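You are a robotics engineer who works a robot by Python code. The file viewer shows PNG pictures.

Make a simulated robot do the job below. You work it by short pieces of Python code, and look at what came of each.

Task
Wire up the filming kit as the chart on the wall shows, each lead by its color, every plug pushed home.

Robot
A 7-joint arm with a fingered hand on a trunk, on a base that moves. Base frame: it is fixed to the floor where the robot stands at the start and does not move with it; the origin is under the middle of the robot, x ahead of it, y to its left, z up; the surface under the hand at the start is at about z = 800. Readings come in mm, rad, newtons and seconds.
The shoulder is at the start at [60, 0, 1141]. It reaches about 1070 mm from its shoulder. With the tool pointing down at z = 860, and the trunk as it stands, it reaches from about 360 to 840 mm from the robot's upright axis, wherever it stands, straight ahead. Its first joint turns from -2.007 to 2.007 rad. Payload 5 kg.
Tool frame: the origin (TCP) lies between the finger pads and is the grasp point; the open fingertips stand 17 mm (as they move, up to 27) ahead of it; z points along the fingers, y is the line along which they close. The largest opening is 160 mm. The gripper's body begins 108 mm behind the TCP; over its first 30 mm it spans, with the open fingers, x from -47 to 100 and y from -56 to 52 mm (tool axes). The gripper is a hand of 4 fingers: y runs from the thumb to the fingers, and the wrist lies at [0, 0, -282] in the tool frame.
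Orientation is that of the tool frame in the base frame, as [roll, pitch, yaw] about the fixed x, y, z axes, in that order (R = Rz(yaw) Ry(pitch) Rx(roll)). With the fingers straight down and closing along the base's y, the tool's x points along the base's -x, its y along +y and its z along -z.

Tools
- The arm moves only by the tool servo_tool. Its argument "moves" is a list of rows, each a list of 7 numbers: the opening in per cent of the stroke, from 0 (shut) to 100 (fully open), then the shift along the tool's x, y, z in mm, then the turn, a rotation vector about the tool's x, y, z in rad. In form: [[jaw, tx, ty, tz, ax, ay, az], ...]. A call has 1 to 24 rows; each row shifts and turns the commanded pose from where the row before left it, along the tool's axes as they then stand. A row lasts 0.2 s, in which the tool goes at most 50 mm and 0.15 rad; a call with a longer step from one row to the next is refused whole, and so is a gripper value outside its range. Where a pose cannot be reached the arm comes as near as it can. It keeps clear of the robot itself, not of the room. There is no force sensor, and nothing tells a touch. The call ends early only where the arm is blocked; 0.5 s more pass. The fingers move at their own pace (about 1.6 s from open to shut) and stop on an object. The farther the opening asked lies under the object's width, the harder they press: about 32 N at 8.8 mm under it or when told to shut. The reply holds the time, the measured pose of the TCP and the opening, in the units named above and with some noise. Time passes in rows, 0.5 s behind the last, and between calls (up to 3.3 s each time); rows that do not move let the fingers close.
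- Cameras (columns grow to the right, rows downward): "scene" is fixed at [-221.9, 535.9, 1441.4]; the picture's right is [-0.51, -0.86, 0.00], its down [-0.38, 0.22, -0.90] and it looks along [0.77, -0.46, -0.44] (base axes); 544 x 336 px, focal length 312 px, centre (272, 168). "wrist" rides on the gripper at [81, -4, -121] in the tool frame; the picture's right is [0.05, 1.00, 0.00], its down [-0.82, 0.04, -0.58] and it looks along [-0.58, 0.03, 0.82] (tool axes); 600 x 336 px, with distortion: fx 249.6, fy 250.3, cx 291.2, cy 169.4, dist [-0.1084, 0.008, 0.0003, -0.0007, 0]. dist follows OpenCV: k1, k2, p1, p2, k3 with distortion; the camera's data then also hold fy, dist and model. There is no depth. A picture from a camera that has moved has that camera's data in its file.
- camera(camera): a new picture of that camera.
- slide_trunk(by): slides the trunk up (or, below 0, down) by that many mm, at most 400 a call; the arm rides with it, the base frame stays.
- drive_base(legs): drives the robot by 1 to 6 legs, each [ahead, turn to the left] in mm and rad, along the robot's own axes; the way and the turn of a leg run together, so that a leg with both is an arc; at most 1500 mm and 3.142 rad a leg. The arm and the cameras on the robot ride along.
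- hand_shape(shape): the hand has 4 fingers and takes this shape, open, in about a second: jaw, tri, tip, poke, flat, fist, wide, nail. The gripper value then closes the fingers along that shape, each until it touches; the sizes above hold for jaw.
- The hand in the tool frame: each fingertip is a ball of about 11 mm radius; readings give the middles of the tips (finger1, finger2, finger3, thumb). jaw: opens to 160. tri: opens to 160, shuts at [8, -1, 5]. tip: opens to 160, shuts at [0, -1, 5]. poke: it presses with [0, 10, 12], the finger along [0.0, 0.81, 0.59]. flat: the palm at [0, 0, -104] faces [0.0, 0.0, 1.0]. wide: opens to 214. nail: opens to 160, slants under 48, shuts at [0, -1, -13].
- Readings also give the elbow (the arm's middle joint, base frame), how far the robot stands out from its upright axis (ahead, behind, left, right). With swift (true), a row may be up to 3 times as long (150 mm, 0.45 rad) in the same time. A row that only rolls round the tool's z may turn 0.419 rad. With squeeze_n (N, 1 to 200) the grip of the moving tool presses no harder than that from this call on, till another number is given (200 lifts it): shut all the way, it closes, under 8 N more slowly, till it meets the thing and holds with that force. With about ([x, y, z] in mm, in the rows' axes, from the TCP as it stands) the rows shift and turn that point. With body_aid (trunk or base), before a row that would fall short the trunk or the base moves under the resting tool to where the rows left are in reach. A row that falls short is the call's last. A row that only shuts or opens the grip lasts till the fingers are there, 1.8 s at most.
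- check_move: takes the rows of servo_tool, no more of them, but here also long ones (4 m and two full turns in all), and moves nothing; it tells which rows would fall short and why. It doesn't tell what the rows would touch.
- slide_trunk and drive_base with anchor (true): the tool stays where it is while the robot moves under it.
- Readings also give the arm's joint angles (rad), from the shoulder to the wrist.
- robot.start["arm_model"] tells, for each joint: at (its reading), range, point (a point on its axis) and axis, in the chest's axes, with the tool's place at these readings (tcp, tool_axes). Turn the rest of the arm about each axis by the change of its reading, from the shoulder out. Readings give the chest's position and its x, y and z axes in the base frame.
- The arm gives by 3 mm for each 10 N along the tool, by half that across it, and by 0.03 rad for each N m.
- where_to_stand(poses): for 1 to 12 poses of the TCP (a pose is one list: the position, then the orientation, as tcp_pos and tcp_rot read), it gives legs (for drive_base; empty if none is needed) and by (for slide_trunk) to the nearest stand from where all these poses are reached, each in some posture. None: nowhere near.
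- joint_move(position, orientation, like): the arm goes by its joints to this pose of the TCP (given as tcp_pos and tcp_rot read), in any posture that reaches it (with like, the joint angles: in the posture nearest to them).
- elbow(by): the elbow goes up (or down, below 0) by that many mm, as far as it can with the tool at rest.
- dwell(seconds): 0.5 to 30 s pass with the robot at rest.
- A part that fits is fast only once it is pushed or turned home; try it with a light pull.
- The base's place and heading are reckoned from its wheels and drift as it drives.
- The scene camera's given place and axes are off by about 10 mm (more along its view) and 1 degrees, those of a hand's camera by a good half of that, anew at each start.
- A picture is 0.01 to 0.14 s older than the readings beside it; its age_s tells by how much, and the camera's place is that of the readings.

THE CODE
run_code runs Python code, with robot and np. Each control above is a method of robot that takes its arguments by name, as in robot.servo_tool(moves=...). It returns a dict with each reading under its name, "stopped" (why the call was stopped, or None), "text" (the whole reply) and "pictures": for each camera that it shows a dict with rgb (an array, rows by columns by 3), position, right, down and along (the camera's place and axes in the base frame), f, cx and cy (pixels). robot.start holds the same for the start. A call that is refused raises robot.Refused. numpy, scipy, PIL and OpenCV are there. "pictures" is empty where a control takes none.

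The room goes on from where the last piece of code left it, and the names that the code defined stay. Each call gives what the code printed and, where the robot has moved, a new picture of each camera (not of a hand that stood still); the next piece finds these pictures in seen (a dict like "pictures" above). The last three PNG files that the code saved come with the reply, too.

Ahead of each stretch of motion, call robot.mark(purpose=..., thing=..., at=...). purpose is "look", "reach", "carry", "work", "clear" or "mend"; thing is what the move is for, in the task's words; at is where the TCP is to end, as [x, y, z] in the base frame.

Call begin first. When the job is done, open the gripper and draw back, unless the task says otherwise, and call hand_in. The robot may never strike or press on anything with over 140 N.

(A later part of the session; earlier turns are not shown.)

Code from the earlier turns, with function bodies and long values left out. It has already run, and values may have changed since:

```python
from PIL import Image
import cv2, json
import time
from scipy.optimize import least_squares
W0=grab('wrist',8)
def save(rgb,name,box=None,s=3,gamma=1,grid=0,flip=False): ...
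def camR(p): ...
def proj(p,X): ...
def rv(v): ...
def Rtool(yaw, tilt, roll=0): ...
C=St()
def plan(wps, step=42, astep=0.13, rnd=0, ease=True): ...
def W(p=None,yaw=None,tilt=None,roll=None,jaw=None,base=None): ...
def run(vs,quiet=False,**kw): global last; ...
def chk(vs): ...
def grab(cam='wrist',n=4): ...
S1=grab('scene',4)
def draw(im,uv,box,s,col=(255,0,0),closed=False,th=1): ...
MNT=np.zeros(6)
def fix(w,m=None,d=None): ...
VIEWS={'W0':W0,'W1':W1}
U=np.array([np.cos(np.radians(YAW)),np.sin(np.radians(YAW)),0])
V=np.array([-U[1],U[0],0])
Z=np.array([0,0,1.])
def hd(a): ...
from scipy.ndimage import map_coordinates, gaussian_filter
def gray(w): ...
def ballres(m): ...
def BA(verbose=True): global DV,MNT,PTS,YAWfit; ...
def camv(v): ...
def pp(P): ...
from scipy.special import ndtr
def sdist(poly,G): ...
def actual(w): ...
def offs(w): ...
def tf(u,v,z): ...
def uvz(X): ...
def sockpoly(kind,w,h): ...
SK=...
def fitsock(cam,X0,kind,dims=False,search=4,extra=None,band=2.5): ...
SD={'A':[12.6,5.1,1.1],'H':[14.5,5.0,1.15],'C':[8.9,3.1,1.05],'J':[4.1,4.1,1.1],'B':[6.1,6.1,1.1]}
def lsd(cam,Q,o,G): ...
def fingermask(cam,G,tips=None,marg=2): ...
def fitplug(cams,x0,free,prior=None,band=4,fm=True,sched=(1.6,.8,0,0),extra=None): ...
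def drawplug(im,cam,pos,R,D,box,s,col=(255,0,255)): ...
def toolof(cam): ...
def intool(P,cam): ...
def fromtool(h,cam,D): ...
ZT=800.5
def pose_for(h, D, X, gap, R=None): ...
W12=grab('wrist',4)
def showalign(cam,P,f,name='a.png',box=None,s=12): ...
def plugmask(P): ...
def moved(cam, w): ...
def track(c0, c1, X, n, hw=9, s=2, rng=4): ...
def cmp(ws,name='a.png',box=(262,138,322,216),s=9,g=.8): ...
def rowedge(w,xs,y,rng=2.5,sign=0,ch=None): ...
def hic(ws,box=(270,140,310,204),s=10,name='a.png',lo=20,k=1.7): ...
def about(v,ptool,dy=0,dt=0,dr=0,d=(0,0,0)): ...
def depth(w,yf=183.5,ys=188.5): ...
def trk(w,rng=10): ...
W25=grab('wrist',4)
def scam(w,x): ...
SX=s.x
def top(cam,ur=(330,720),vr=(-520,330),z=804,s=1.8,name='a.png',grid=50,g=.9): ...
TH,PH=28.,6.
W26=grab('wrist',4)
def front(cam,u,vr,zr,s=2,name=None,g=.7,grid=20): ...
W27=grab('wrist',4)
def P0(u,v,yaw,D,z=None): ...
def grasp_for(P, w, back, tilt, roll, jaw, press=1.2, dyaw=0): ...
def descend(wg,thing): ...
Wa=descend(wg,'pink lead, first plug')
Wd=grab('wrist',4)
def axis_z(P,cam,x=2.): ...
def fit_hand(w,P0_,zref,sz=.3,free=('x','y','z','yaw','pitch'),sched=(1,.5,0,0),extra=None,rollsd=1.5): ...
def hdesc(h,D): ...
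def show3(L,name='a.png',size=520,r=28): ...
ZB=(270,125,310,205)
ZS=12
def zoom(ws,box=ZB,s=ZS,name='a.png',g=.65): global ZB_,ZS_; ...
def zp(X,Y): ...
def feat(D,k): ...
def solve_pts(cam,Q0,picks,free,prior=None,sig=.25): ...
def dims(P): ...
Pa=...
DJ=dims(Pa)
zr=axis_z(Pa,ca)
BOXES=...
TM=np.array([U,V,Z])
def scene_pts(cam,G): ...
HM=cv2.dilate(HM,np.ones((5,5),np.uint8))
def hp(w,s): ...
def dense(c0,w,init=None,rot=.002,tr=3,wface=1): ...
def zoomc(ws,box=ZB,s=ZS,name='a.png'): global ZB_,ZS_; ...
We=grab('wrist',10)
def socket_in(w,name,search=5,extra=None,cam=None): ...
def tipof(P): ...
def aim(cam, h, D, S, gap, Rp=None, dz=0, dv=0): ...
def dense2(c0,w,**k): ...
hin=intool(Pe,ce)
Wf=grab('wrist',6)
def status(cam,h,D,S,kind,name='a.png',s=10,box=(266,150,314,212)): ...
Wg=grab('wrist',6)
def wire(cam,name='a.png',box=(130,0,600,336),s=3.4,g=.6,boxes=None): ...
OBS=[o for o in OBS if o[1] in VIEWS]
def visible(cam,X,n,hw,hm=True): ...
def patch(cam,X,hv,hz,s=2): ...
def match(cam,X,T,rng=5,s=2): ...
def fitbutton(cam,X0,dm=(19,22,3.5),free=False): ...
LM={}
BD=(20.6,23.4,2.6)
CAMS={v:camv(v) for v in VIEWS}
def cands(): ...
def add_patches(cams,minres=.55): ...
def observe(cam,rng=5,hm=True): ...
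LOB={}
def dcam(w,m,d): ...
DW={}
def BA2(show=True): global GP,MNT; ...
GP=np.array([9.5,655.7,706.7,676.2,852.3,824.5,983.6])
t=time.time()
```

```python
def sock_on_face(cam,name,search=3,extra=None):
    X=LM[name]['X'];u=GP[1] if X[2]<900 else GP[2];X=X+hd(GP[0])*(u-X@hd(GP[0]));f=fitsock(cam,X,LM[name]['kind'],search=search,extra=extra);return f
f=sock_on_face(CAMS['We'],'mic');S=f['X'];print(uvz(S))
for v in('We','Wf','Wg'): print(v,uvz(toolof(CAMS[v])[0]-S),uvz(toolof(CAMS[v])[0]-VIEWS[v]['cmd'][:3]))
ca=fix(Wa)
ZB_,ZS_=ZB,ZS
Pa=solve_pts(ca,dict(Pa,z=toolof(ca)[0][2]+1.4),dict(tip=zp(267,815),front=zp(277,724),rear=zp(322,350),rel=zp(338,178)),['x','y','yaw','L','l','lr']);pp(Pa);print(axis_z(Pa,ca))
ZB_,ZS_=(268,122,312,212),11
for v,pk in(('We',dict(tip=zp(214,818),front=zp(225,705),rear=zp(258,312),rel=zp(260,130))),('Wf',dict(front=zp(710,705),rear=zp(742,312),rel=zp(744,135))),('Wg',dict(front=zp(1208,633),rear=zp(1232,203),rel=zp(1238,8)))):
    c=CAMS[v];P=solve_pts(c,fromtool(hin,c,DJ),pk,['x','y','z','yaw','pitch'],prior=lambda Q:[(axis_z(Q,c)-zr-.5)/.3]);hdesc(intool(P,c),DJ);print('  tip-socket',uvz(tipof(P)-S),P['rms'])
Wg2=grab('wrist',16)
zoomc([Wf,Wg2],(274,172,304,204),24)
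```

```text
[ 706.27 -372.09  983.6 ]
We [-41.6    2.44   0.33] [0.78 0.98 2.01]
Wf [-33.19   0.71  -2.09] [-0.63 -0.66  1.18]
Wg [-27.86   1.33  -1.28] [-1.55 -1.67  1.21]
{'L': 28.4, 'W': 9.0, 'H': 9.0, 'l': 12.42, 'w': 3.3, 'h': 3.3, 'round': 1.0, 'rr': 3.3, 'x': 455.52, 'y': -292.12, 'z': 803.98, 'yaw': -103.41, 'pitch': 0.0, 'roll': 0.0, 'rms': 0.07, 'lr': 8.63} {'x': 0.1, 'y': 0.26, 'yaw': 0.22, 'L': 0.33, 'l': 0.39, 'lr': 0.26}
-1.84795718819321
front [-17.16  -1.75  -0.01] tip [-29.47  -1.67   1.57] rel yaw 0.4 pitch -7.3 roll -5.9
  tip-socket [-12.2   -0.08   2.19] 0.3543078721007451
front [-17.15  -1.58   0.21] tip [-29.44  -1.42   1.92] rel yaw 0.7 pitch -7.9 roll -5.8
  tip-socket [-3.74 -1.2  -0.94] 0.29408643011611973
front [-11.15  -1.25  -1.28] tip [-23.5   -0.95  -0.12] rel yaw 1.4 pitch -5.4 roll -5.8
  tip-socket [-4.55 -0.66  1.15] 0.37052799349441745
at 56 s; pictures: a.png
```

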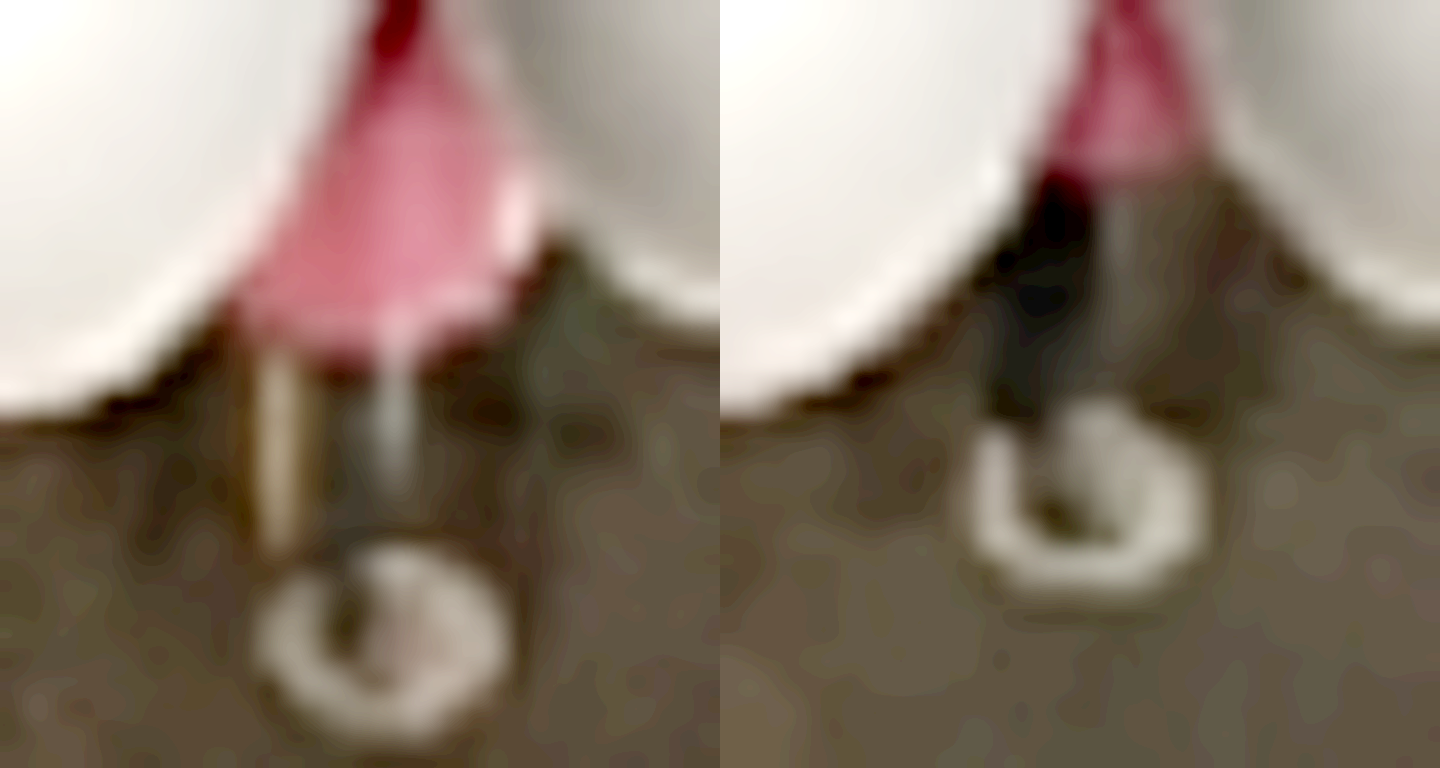

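```python
robot.mark(purpose='mend',thing='pink lead, first plug into MICROPHONE out',at=list((C.p+U*2).round()))
def locate(w,rng=4,init=None):
    c0=fix(w) if init is None else init;ob=observe(c0,rng)
    X=np.array([LM[k]['X'] for k in ob]).reshape(-1,3);uv=np.array(list(ob.values())).reshape(-1,2);e=.5*(np.array(w['rd']['tcp_pos'])-toolof(fix(w))[0])
    def res(d): return np.r_[d[:3]/.002,(d[3:]-e)/.9,((proj(dcam(w,MNT,d),X)-uv)/.25).ravel()] if len(X) else np.r_[d[:3]/.002,(d[3:]-e)/.9]
    s=least_squares(res,np.zeros(6),loss='soft_l1',x_scale=[.001]*3+[1]*3);c=dcam(w,MNT,s.x);c['n']=len(X);c['d']=s.x;c['ob']=ob;c['sd']=np.sqrt(np.diag(TM@np.linalg.inv(s.jac.T@s.jac)[3:,3:]@TM.T));c['rep']=actual(w)[0];return c
cg=CAMS['Wg'];cg['rep']=actual(Wg)[0]
d=tf(0,.57+.7,1.06)   # wanted shift plus the sideways give
r=run([W(C.p+tf(-3.5,0,0)),W(C.p+tf(-3.5,0,0)+d*[1,1,1]-V*.7)],squeeze_n=40);print(r['fingertips'])
Wh=grab('wrist',8);ch=dense2(cg,Wh);print(ch['dev'],uvz(toolof(ch)[0]-S),uvz(toolof(cg)[0]-S))
zoomc([Wg2,Wh],(274,162,304,204),20)
```

```text
t 56.6 tcp [729.7, -251.5, 983.7] err [1.7  0.32 1.52] roterr(mrad) [-3. -1.  1.] w 0.0 stop None
[[29.8, 90.5, 6.2], [-0.5, 9.9, -9.6], [-29.6, 90.5, 6.8], [0.5, -15.3, -12.2]]
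[2.88 1.24 1.03] [-28.48   3.14   0.81] [-27.86   1.33  -1.28]
at 57 s; pictures: scene, wrist, a.png
```

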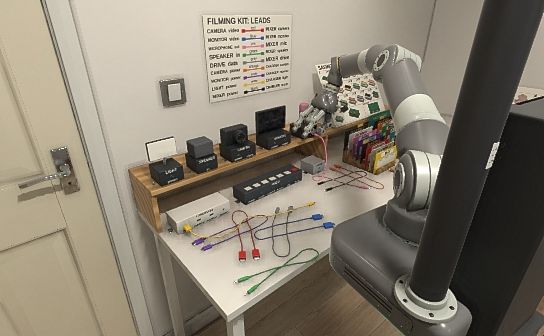

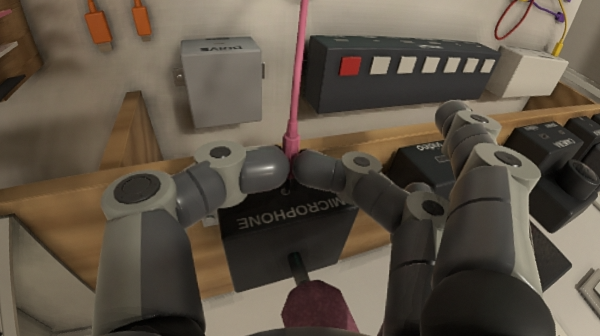

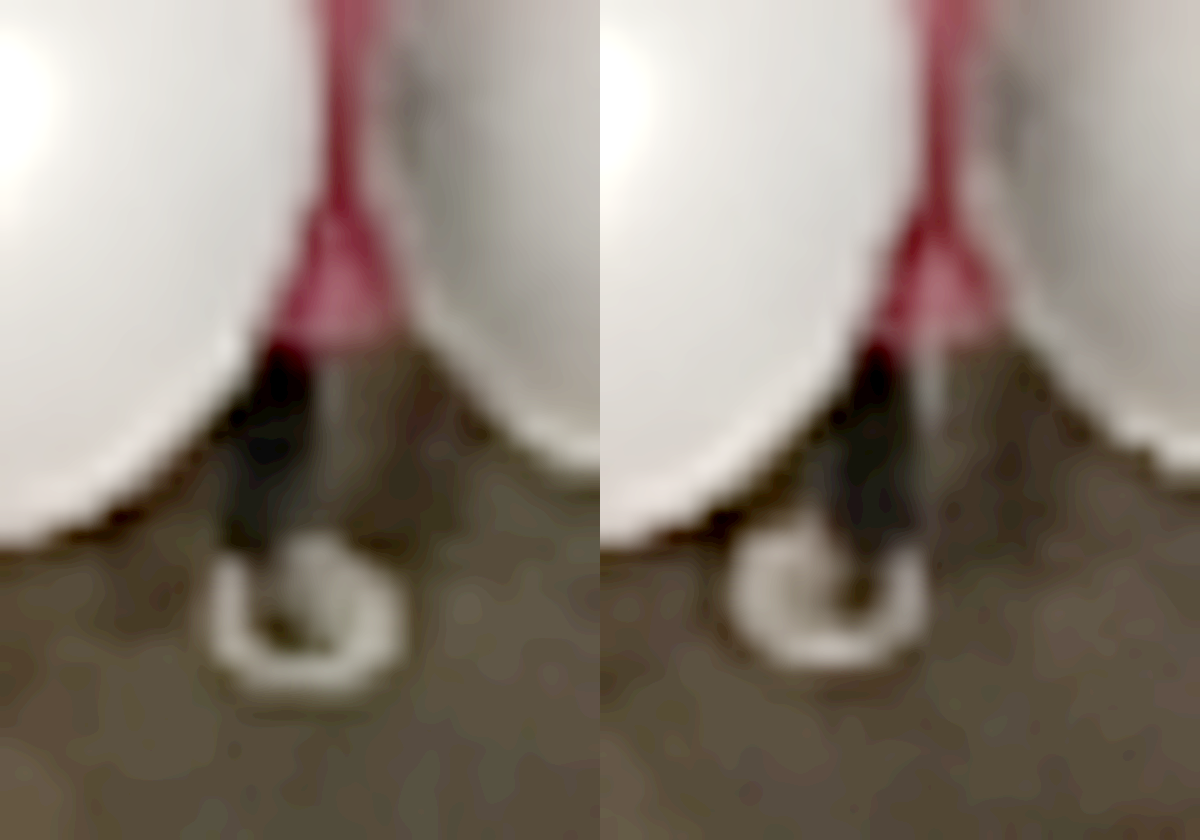

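```python
for k,l in LM.items():
    if l['kind']=='p' and l['X']@V<-320 and l['X'][2]>900: print(k,[v for v in LOB if k in LOB[v]])
a=front(CAMS['W1'],706.4,(-425,-320),(950,1020),7,grid=10);b=front(CAMS['We'],706.4,(-425,-320),(950,1020),7,grid=10);c=front(scam(S1,SX),706.4,(-425,-320),(950,1020),7,grid=10);d_=front(ch,706.4,(-425,-320),(950,1020),7,grid=10)
Image.fromarray(np.vstack([np.hstack([a,b]),np.hstack([c,d_])])).save('a.png')
ims=[save(w['rgb'],None,bx,s_,.8) for w,bx,s_ in((W27,(325,105,375,165),10),(W0,(135,45,185,105),10),(W0,(455,0,505,60),10))]
Image.fromarray(np.hstack(ims)).save('b.png')
```

```text
p-403_999 ['W1', 'We', 'Wf']
p-387_999 ['We', 'Wf']
p-371_999 ['We']
at 57 s; pictures: a.png, b.png
```

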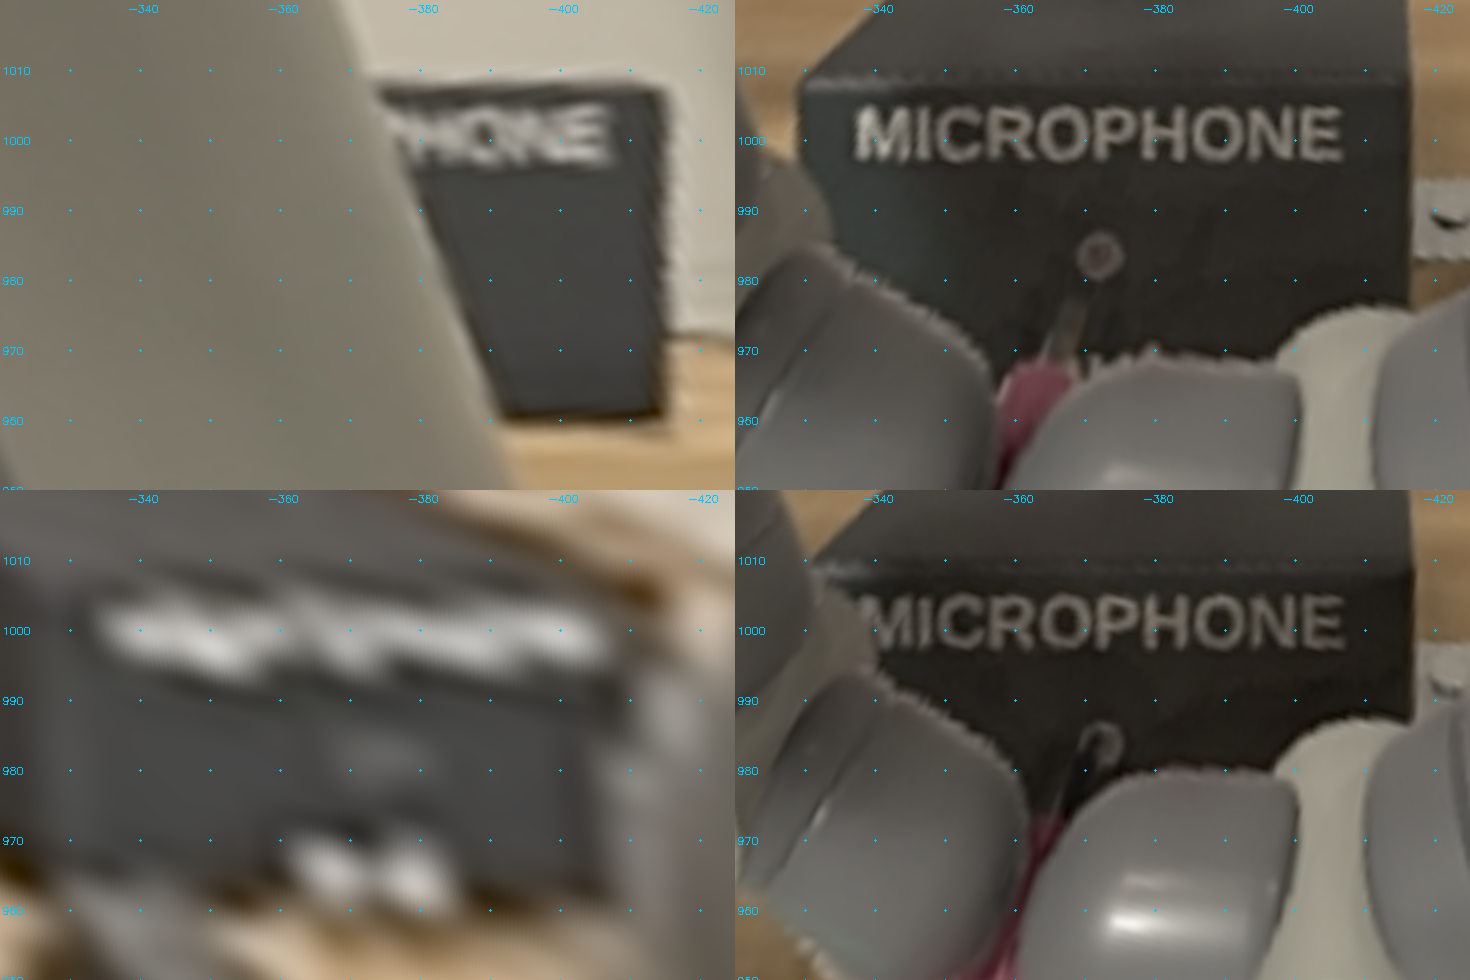

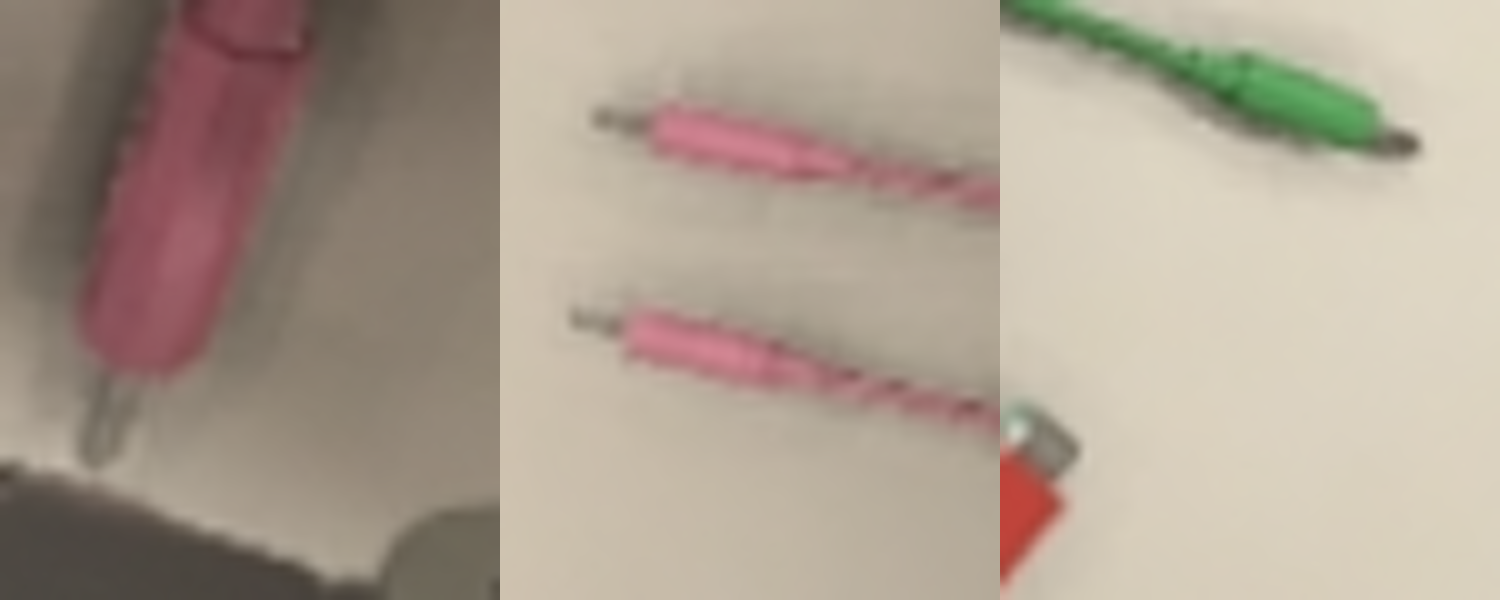

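```python
r=run([W(C.p+tf(-.6,-1.9,1.45))])
Wi=grab('wrist',8);ci=dense2(ch,Wi);print(ci['dev'],uvz(toolof(ci)[0]-S))
zoomc([Wh,Wi],(274,162,304,204),20)
```

```text
t 57.3 tcp [730.5, -253.2, 983.6] err [ 2.78  0.59 -0.03] roterr(mrad) [-2.  1.  3.] w 0.0 stop None
[ 0.31 -0.32 -0.38] [-28.78   0.91   1.88]
at 57 s; pictures: scene, wrist, a.png
```

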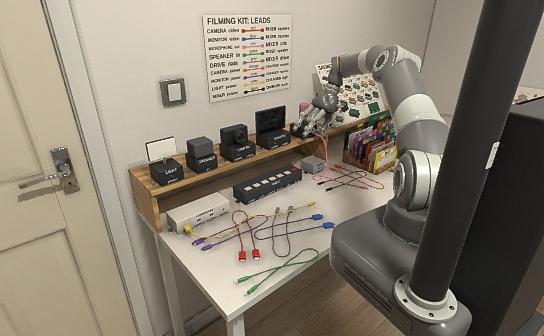

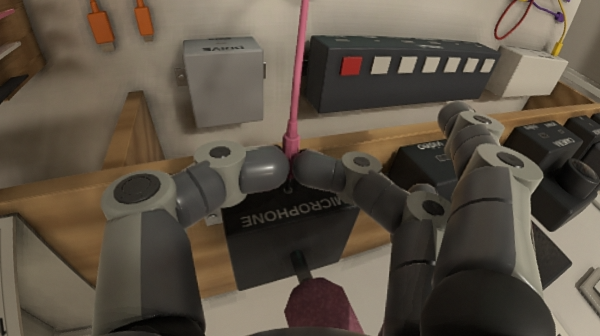

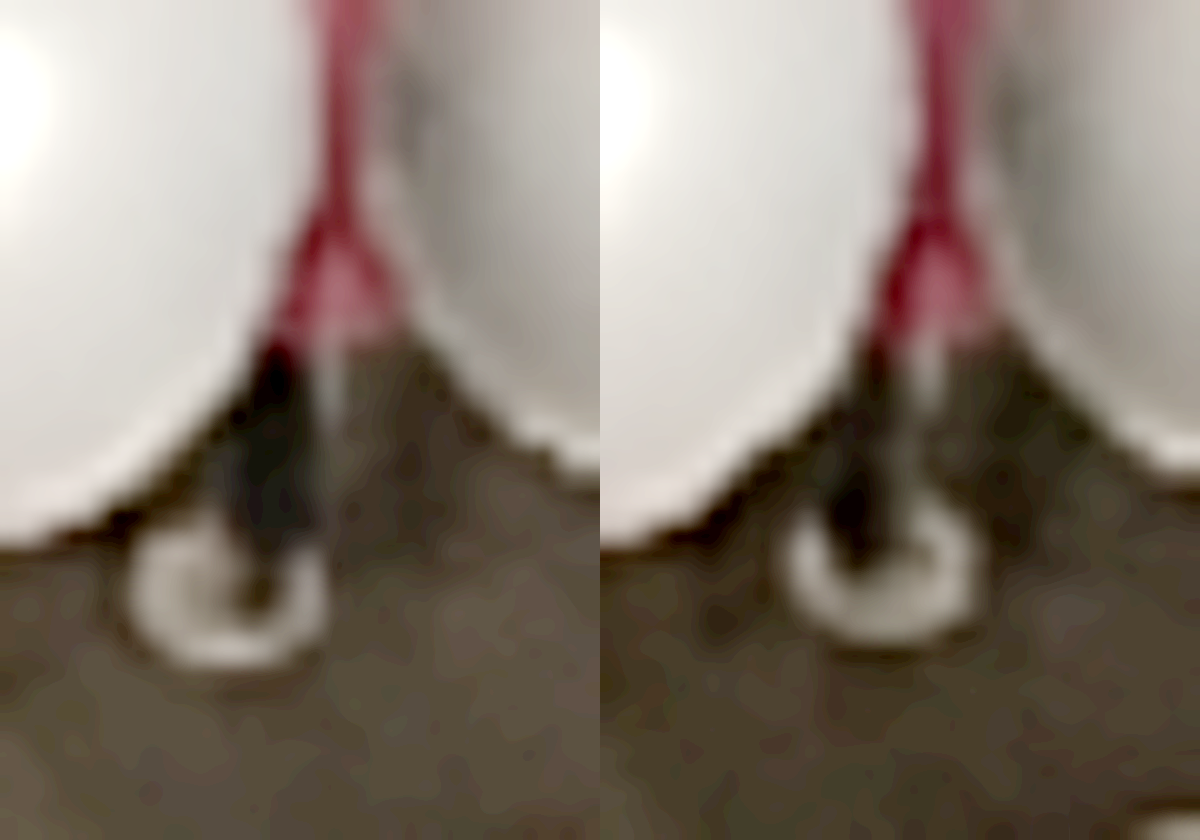

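```python
robot.mark(purpose='work',thing='pink lead, first plug into MICROPHONE out',at=list((C.p+U*12).round()))
r=run([W(C.p+tf(1.5,.25,.2)),W(C.p+tf(4.2,.25,.2))])
Wj=grab('wrist',6);cj=dense2(ci,Wj);print(cj['dev'],uvz(toolof(cj)[0]-S))
zoomc([Wi,Wj],(270,122,310,204),11)
```

```text
t 58.1 tcp [732.1, -252.7, 984.4] err [0.27 0.15 0.57] roterr(mrad) [-2.  1.  3.] w 0.0 stop None
[-1.29  0.23  0.17] [-25.86   1.4    2.25]
at 58 s; pictures: scene, wrist, a.png
```

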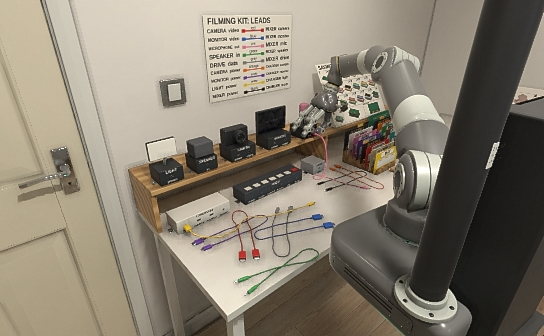

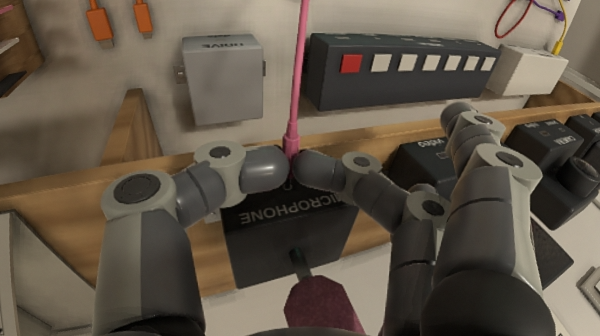

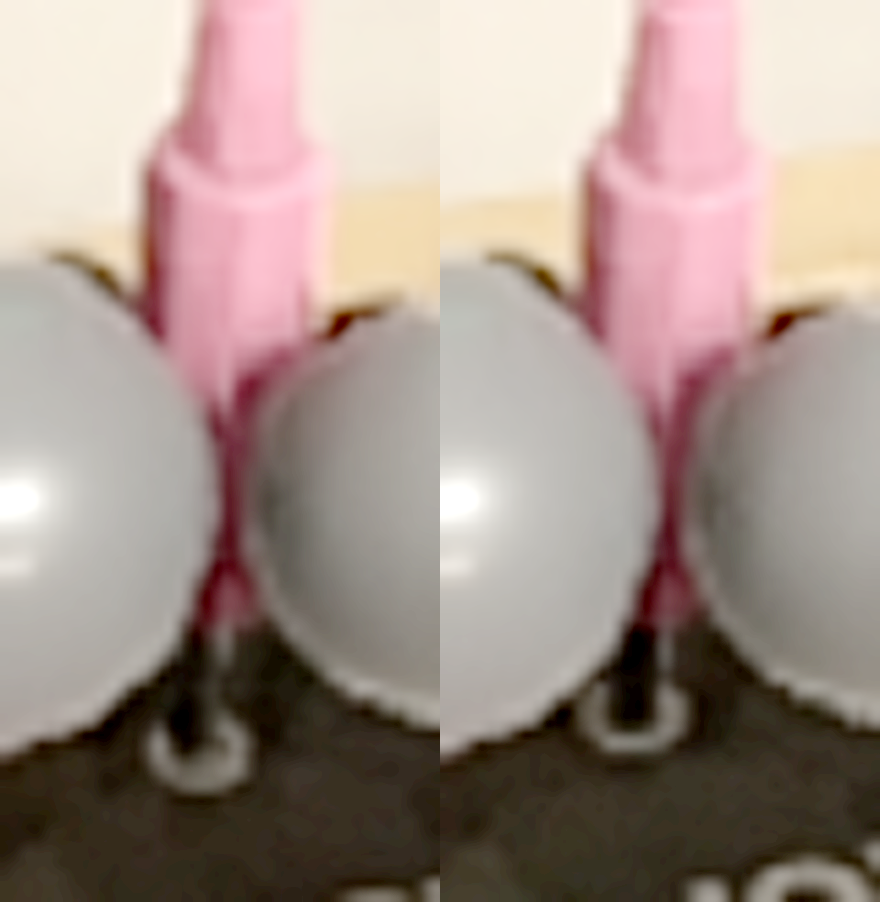

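```python
r=run([W(C.p+tf(3.5,0,0)),W(C.p+tf(7.5,0,-.15))])
Wk=grab('wrist',6);ck=dense2(cj,Wk);print(ck['dev'],ck['drot'],uvz(toolof(ck)[0]-S))
zoomc([Wj,Wk],(270,112,310,194),9)
```

```text
t 59.1 tcp [738.5, -251.4, 985.5] err [-0.72  0.21  1.82] roterr(mrad) [-2.  1.  3.] w 0.0 stop None
[-1.42 -0.66  0.31] [-0.7   0.2  -0.03] [-19.78   0.73   2.42]
at 59 s; pictures: scene, wrist, a.png
```

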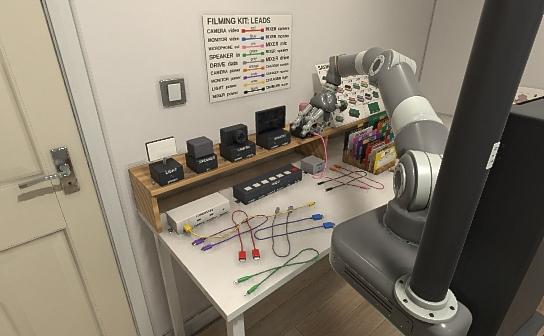

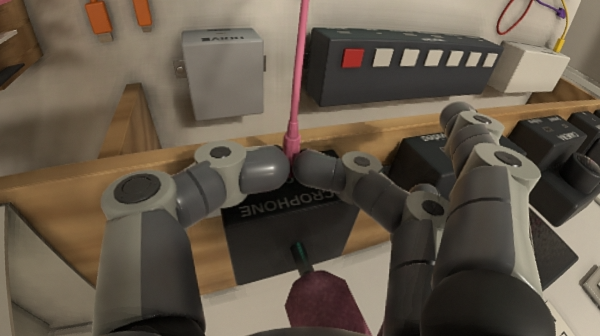

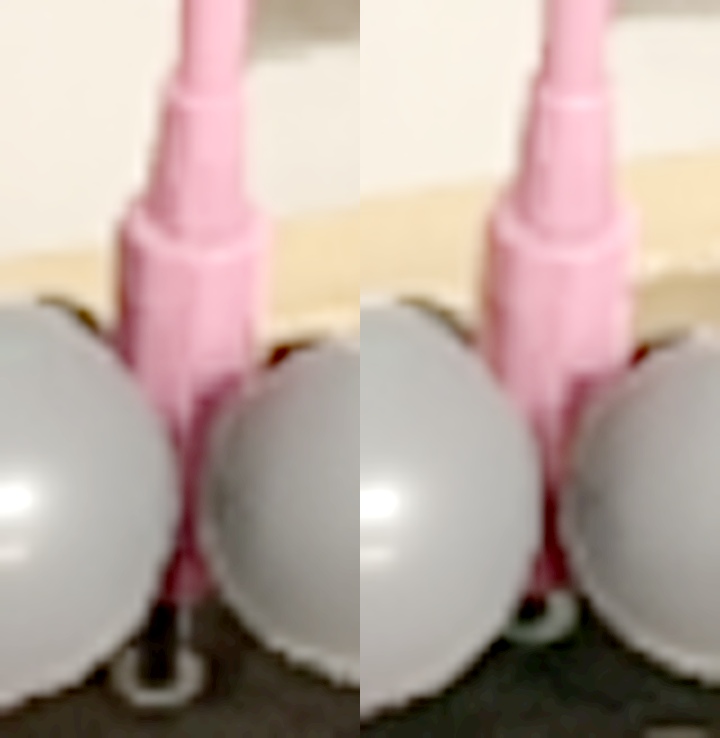

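```python
r=run([W(C.p+tf(3,.3,-.1)),W(C.p+tf(6.5,.3,-.3))])
Wl=grab('wrist',6);cl=dense2(ck,Wl);print(cl['dev'],cl['drot'],uvz(toolof(cl)[0]-S))
r=run([W(C.p+tf(2,0,-.1))])
Wm=grab('wrist',6);cm=dense2(cl,Wm);print(cm['dev'],cm['drot'],uvz(toolof(cm)[0]-S))
zoomc([Wk,Wl,Wm],(270,112,310,194),9)
```

```text
t 60.1 tcp [744.1, -251.7, 984.2] err [-1.48 -1.46  0.82] roterr(mrad) [-2.  3.  3.] w 0.0 stop None
[-1.13 -0.37  0.25] [ 0.01  0.76 -0.48] [-14.41   0.66   2.36]
t 60.6 tcp [744.7, -251.4, 985.7] err [-2.86 -1.49  2.42] roterr(mrad) [-2.  3.  3.] w 0.0 stop None
[-1.19  0.08 -0.05] [ 0.07  0.36 -1.4 ] [-13.6    0.74   2.22]
at 61 s; pictures: scene, wrist, a.png
```

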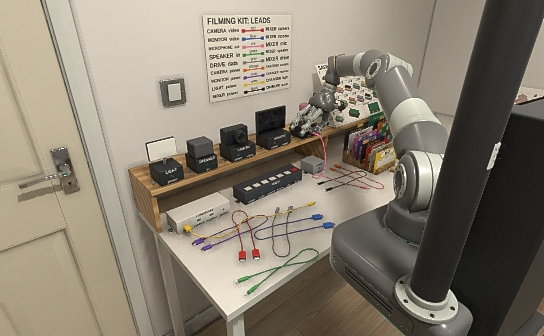

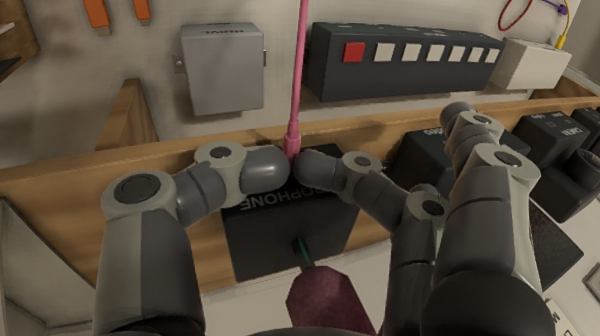

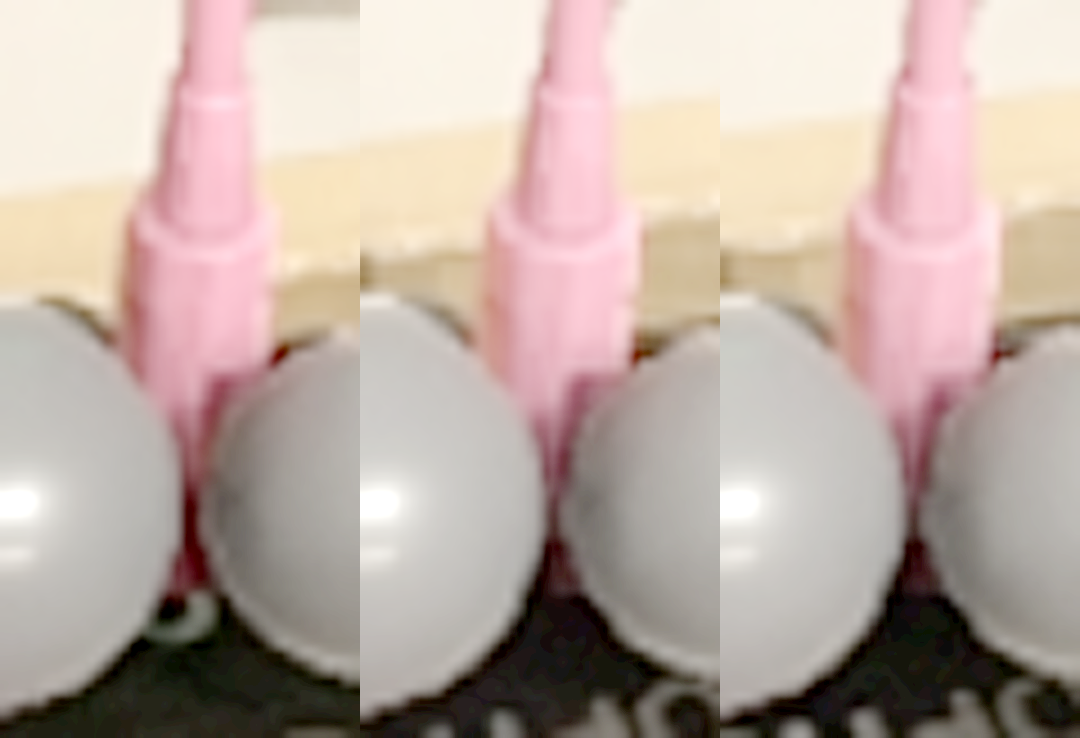

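```python
r=run([W(C.p+tf(1.8,0,-.1))])
Wn=grab('wrist',4);cn=dense2(cm,Wn);print(cn['dev'],cn['drot'],uvz(toolof(cn)[0]-S))
zoomc([Wm,Wn],(270,112,310,194),7)
```

```text
t 61.3 tcp [746.7, -250.6, 985.6] err [-2.63 -0.98  2.42] roterr(mrad) [-2.  1.  3.] w 0.0 stop None
[ 0.64 -0.23  0.62] [-0.31 -1.87 -0.84] [-11.16   0.51   2.73]
at 62 s; pictures: scene, wrist, a.png
```

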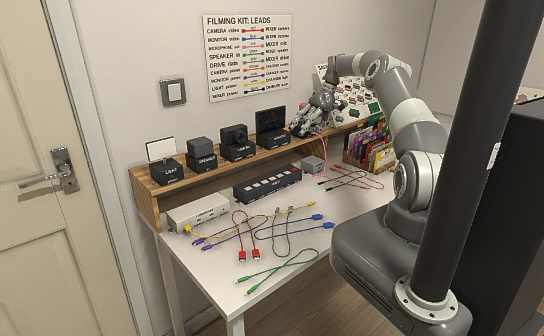

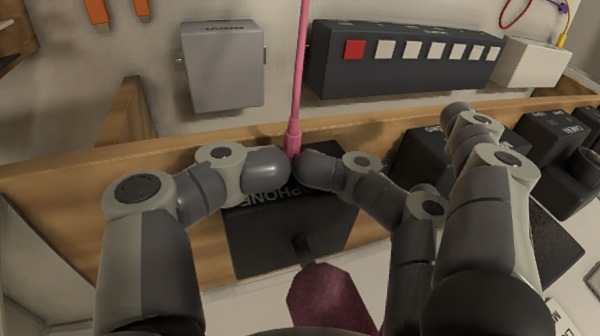

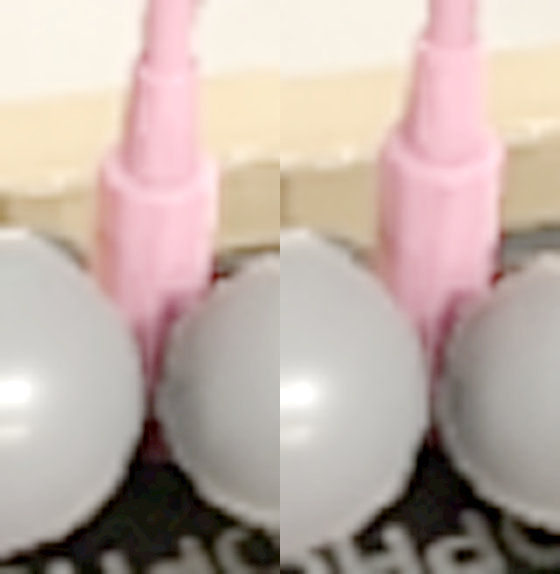

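```python
r=run([W(C.p+tf(-3,0,.2)),W(C.p+tf(-6,0,.3))])
Wo=grab('wrist',4);co=dense2(cn,Wo);print(co['dev'],co['drot'],uvz(toolof(co)[0]-S))
zoomc([Wn,Wo],(270,112,310,194),6)
S4=grab('scene',6);top(scam(S4,SX),(380,700),(-560,-100),s=3,name='b.png');
```

```text
t 62.2 tcp [746.7, -250.5, 985.3] err [3.29 0.11 1.82] roterr(mrad) [-5. -2.  2.] w 0.0 stop None
[ 5.89  0.25 -0.46] [-1.45 -3.81  1.49] [-11.27   0.76   2.57]
at 62 s; pictures: scene, wrist, a.png, b.png
```

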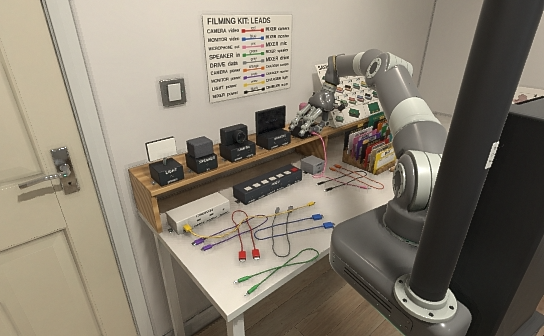

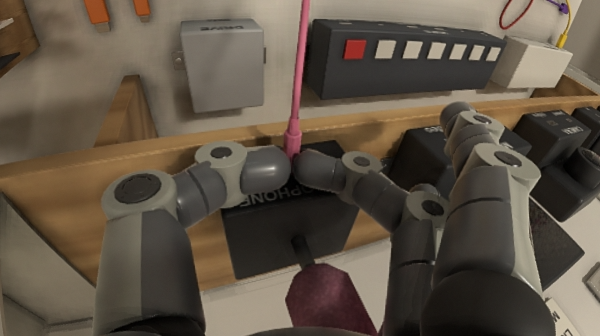

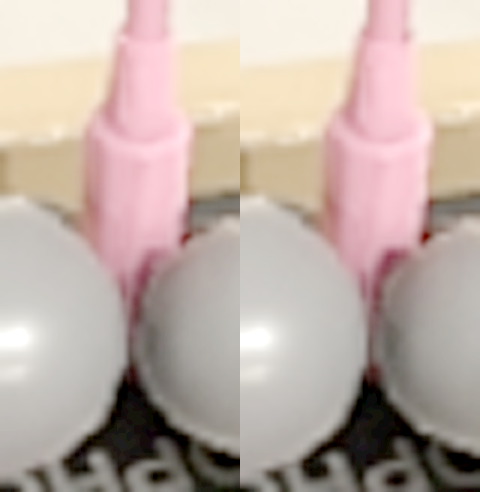

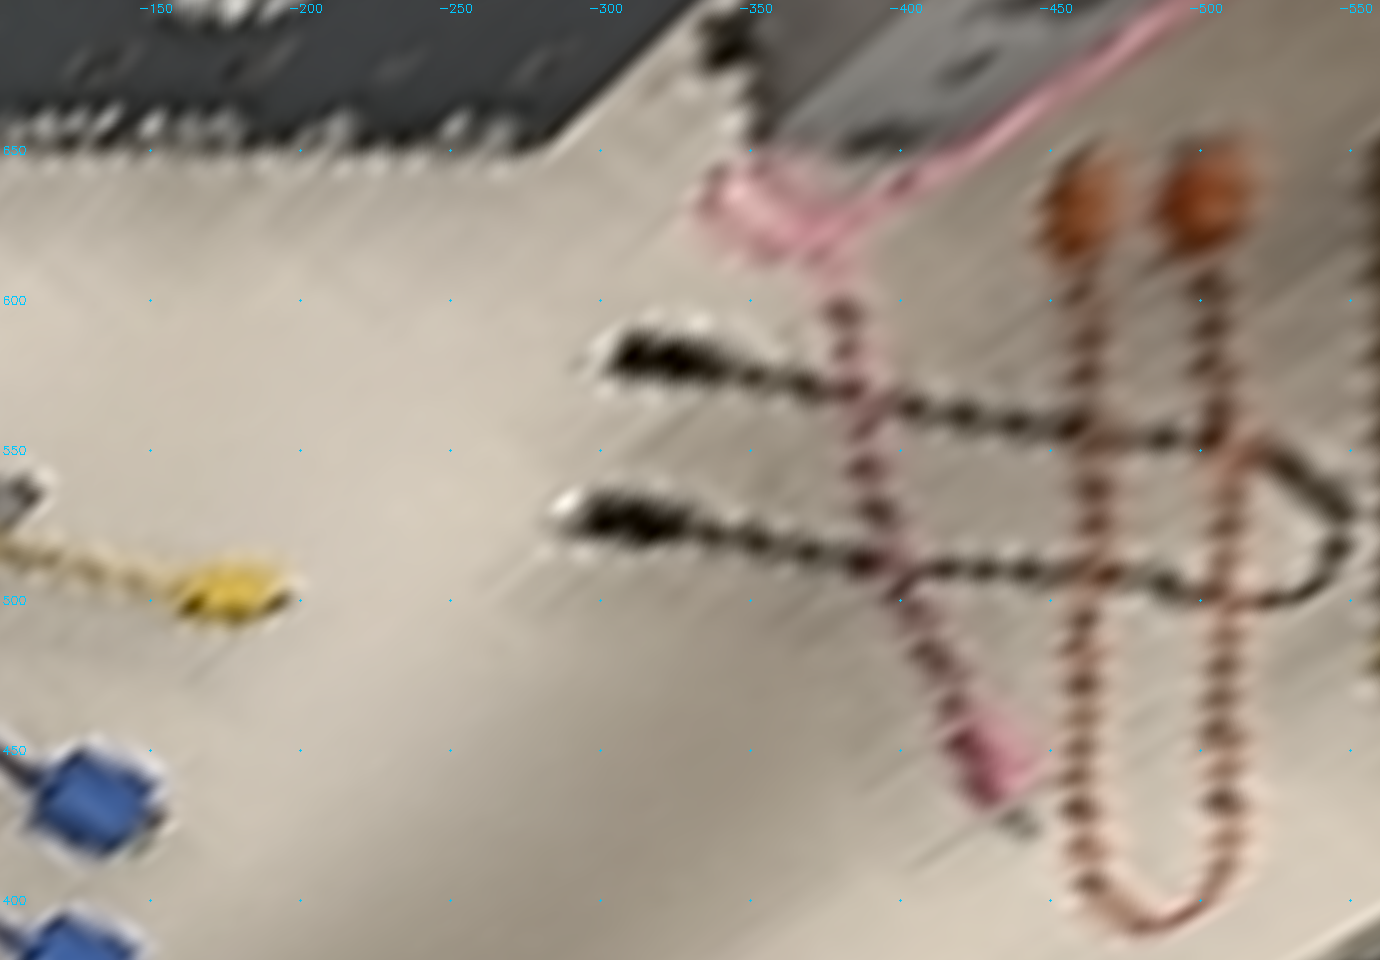

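```python
a=top(CAMS['W1'],(420,600),(-60,160),802.5,3.6,None);b=top(CAMS['W0'],(420,600),(-60,160),802.5,3.6,None)
Image.fromarray(np.hstack([a,b])).save('a.png')
a=top(fix(W27),(470,600),(-570,-420),802.5,3.6,None,g=.6);b=top(CAMS['W1'],(470,600),(-570,-420),802.5,3.6,None,g=.6);c=top(fix(Wd),(470,600),(-570,-420),802.5,3.6,None,g=.6)
Image.fromarray(np.hstack([a,b,c])).save('b.png')
```

```text
at 62 s; pictures: a.png, b.png
```

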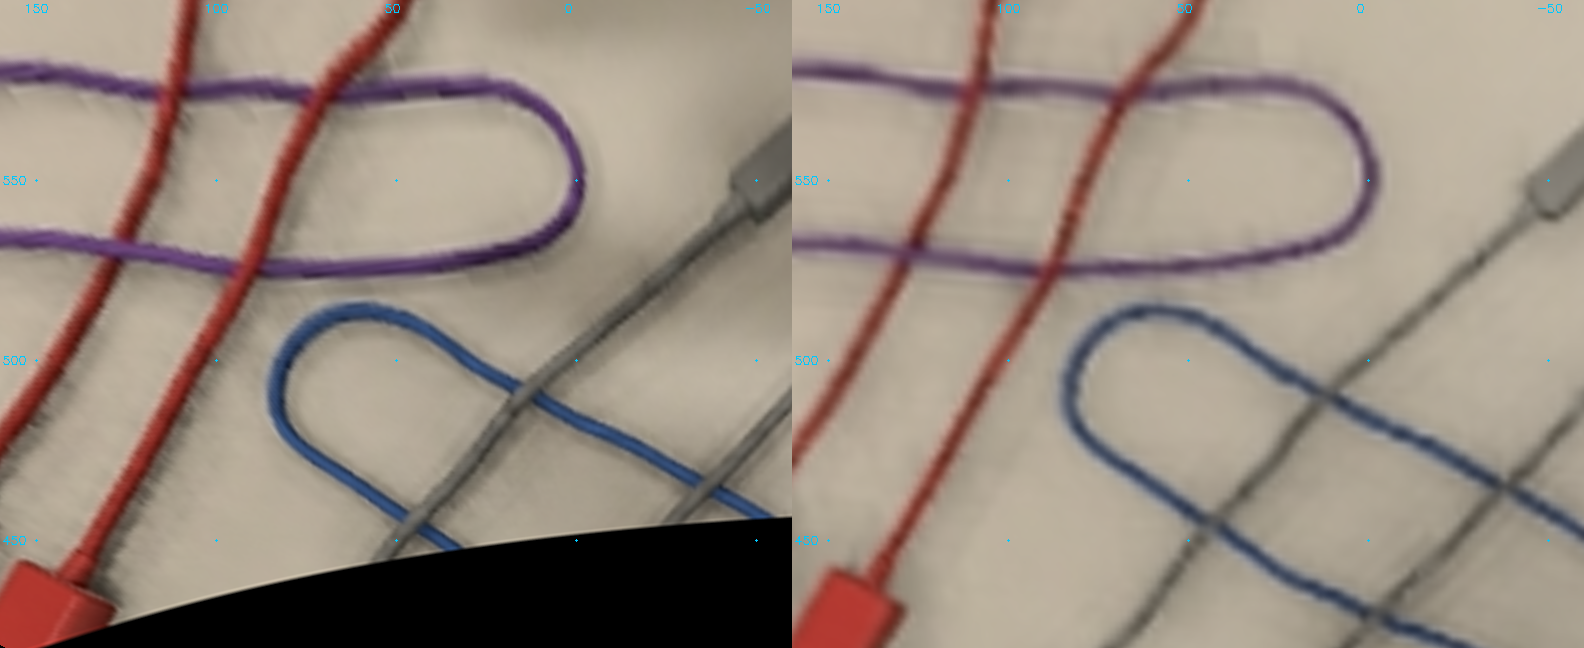

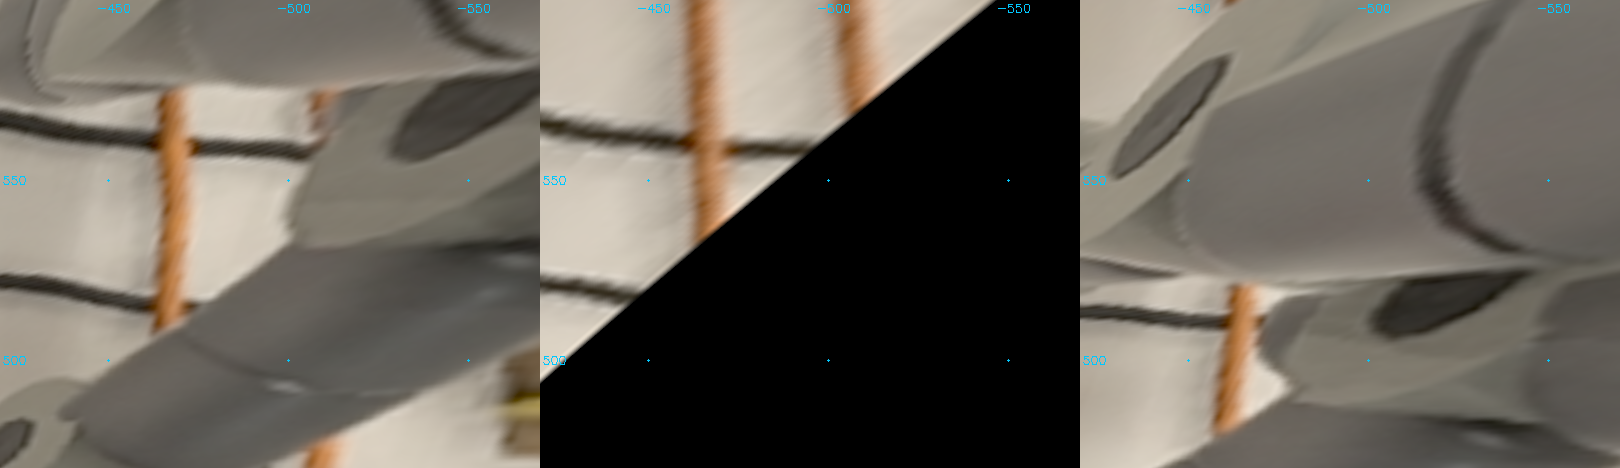

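```python
def release(thing,jaw=13.5,du=1.3):
    robot.mark(purpose='clear',thing=thing,at=list((C.p-U*30+Z*35).round()))
    r=run([W(C.p+U*du,jaw=jaw),W(C.p+U*du,jaw=jaw)],quiet=True,squeeze_n=200);print('opened',r['gripper_width'],r['fingertips'])
    if r['gripper_width']<jaw*1.6-4: r=run([W()],quiet=True);print(r['gripper_width'])
release('pink lead, first plug')
up=-Rtool(C.yaw,C.tilt,C.roll)[:,2]
g=tf(503,-170,0);w=W([g[0],g[1],ZT+5+38],-85,TH,PH,13.5)
vs=plan([W(C.p+up*22-U*10),W(C.p+up*35-U*75,-10,15,14),W(tf(505,-190,930),-75,TH,PH),W(w[:3]+Z*25-hd(-85)*12,base=w),w],rnd=40)
chk(vs)
robot.mark(purpose='reach',thing='yellow lead, small plug',at=list(w[:3].round()))
r=run(vs);print(r['fingertips'],r['joint angles'])
Wp=grab('wrist',4);cp=locate(Wp);print(offs(Wp),cp['n'],uvz(cp['d'][3:]),cp['sd'])
DC=dict(L=24,W=12.2,H=6,l=6,w=8.2,h=2.5,r=1.2)
a=top(cp,(460,550),(-220,-130),804.5,7,None,10);b=save(Wp['rgb'],None,(245,45,335,135),7,.8);Image.fromarray(np.hstack([a,b])).save('a.png')
```

```text
opened 5.7 [[30.1, 95.4, 5.1], [0.1, 14.2, -10.2], [-30.4, 94.3, 3.2], [0.3, -17.6, -12.4]]
21.6
every row is in reach
fingertips at the last pose, as now bent (base frame): [[644.0, -42.0, 855.0], [545.0, -78.0, 857.0], [646.0, -94.0, 884.0], [499.0, -81.0, 854.0]]
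t 67.4 tcp [524.4, -85.3, 843.2] err [ 0.24 -0.65 -0.3 ] roterr(mrad) [-4. -1.  1.] w 22.0 stop None
[[30.7, 124.0, -14.4], [-0.1, 20.9, -11.8], [-30.0, 123.4, -13.7], [0.3, -24.2, -13.6]] [-0.288, 0.597, -0.204, 2.176, -1.089, 0.552, 0.796]
(array([ 1.33, -1.86,  1.17]), array([-4.35, -1.24,  3.85])) 4 [-1.    1.04 -0.49] [0.7  0.45 0.46]
at 67 s; pictures: scene, wrist, a.png
```

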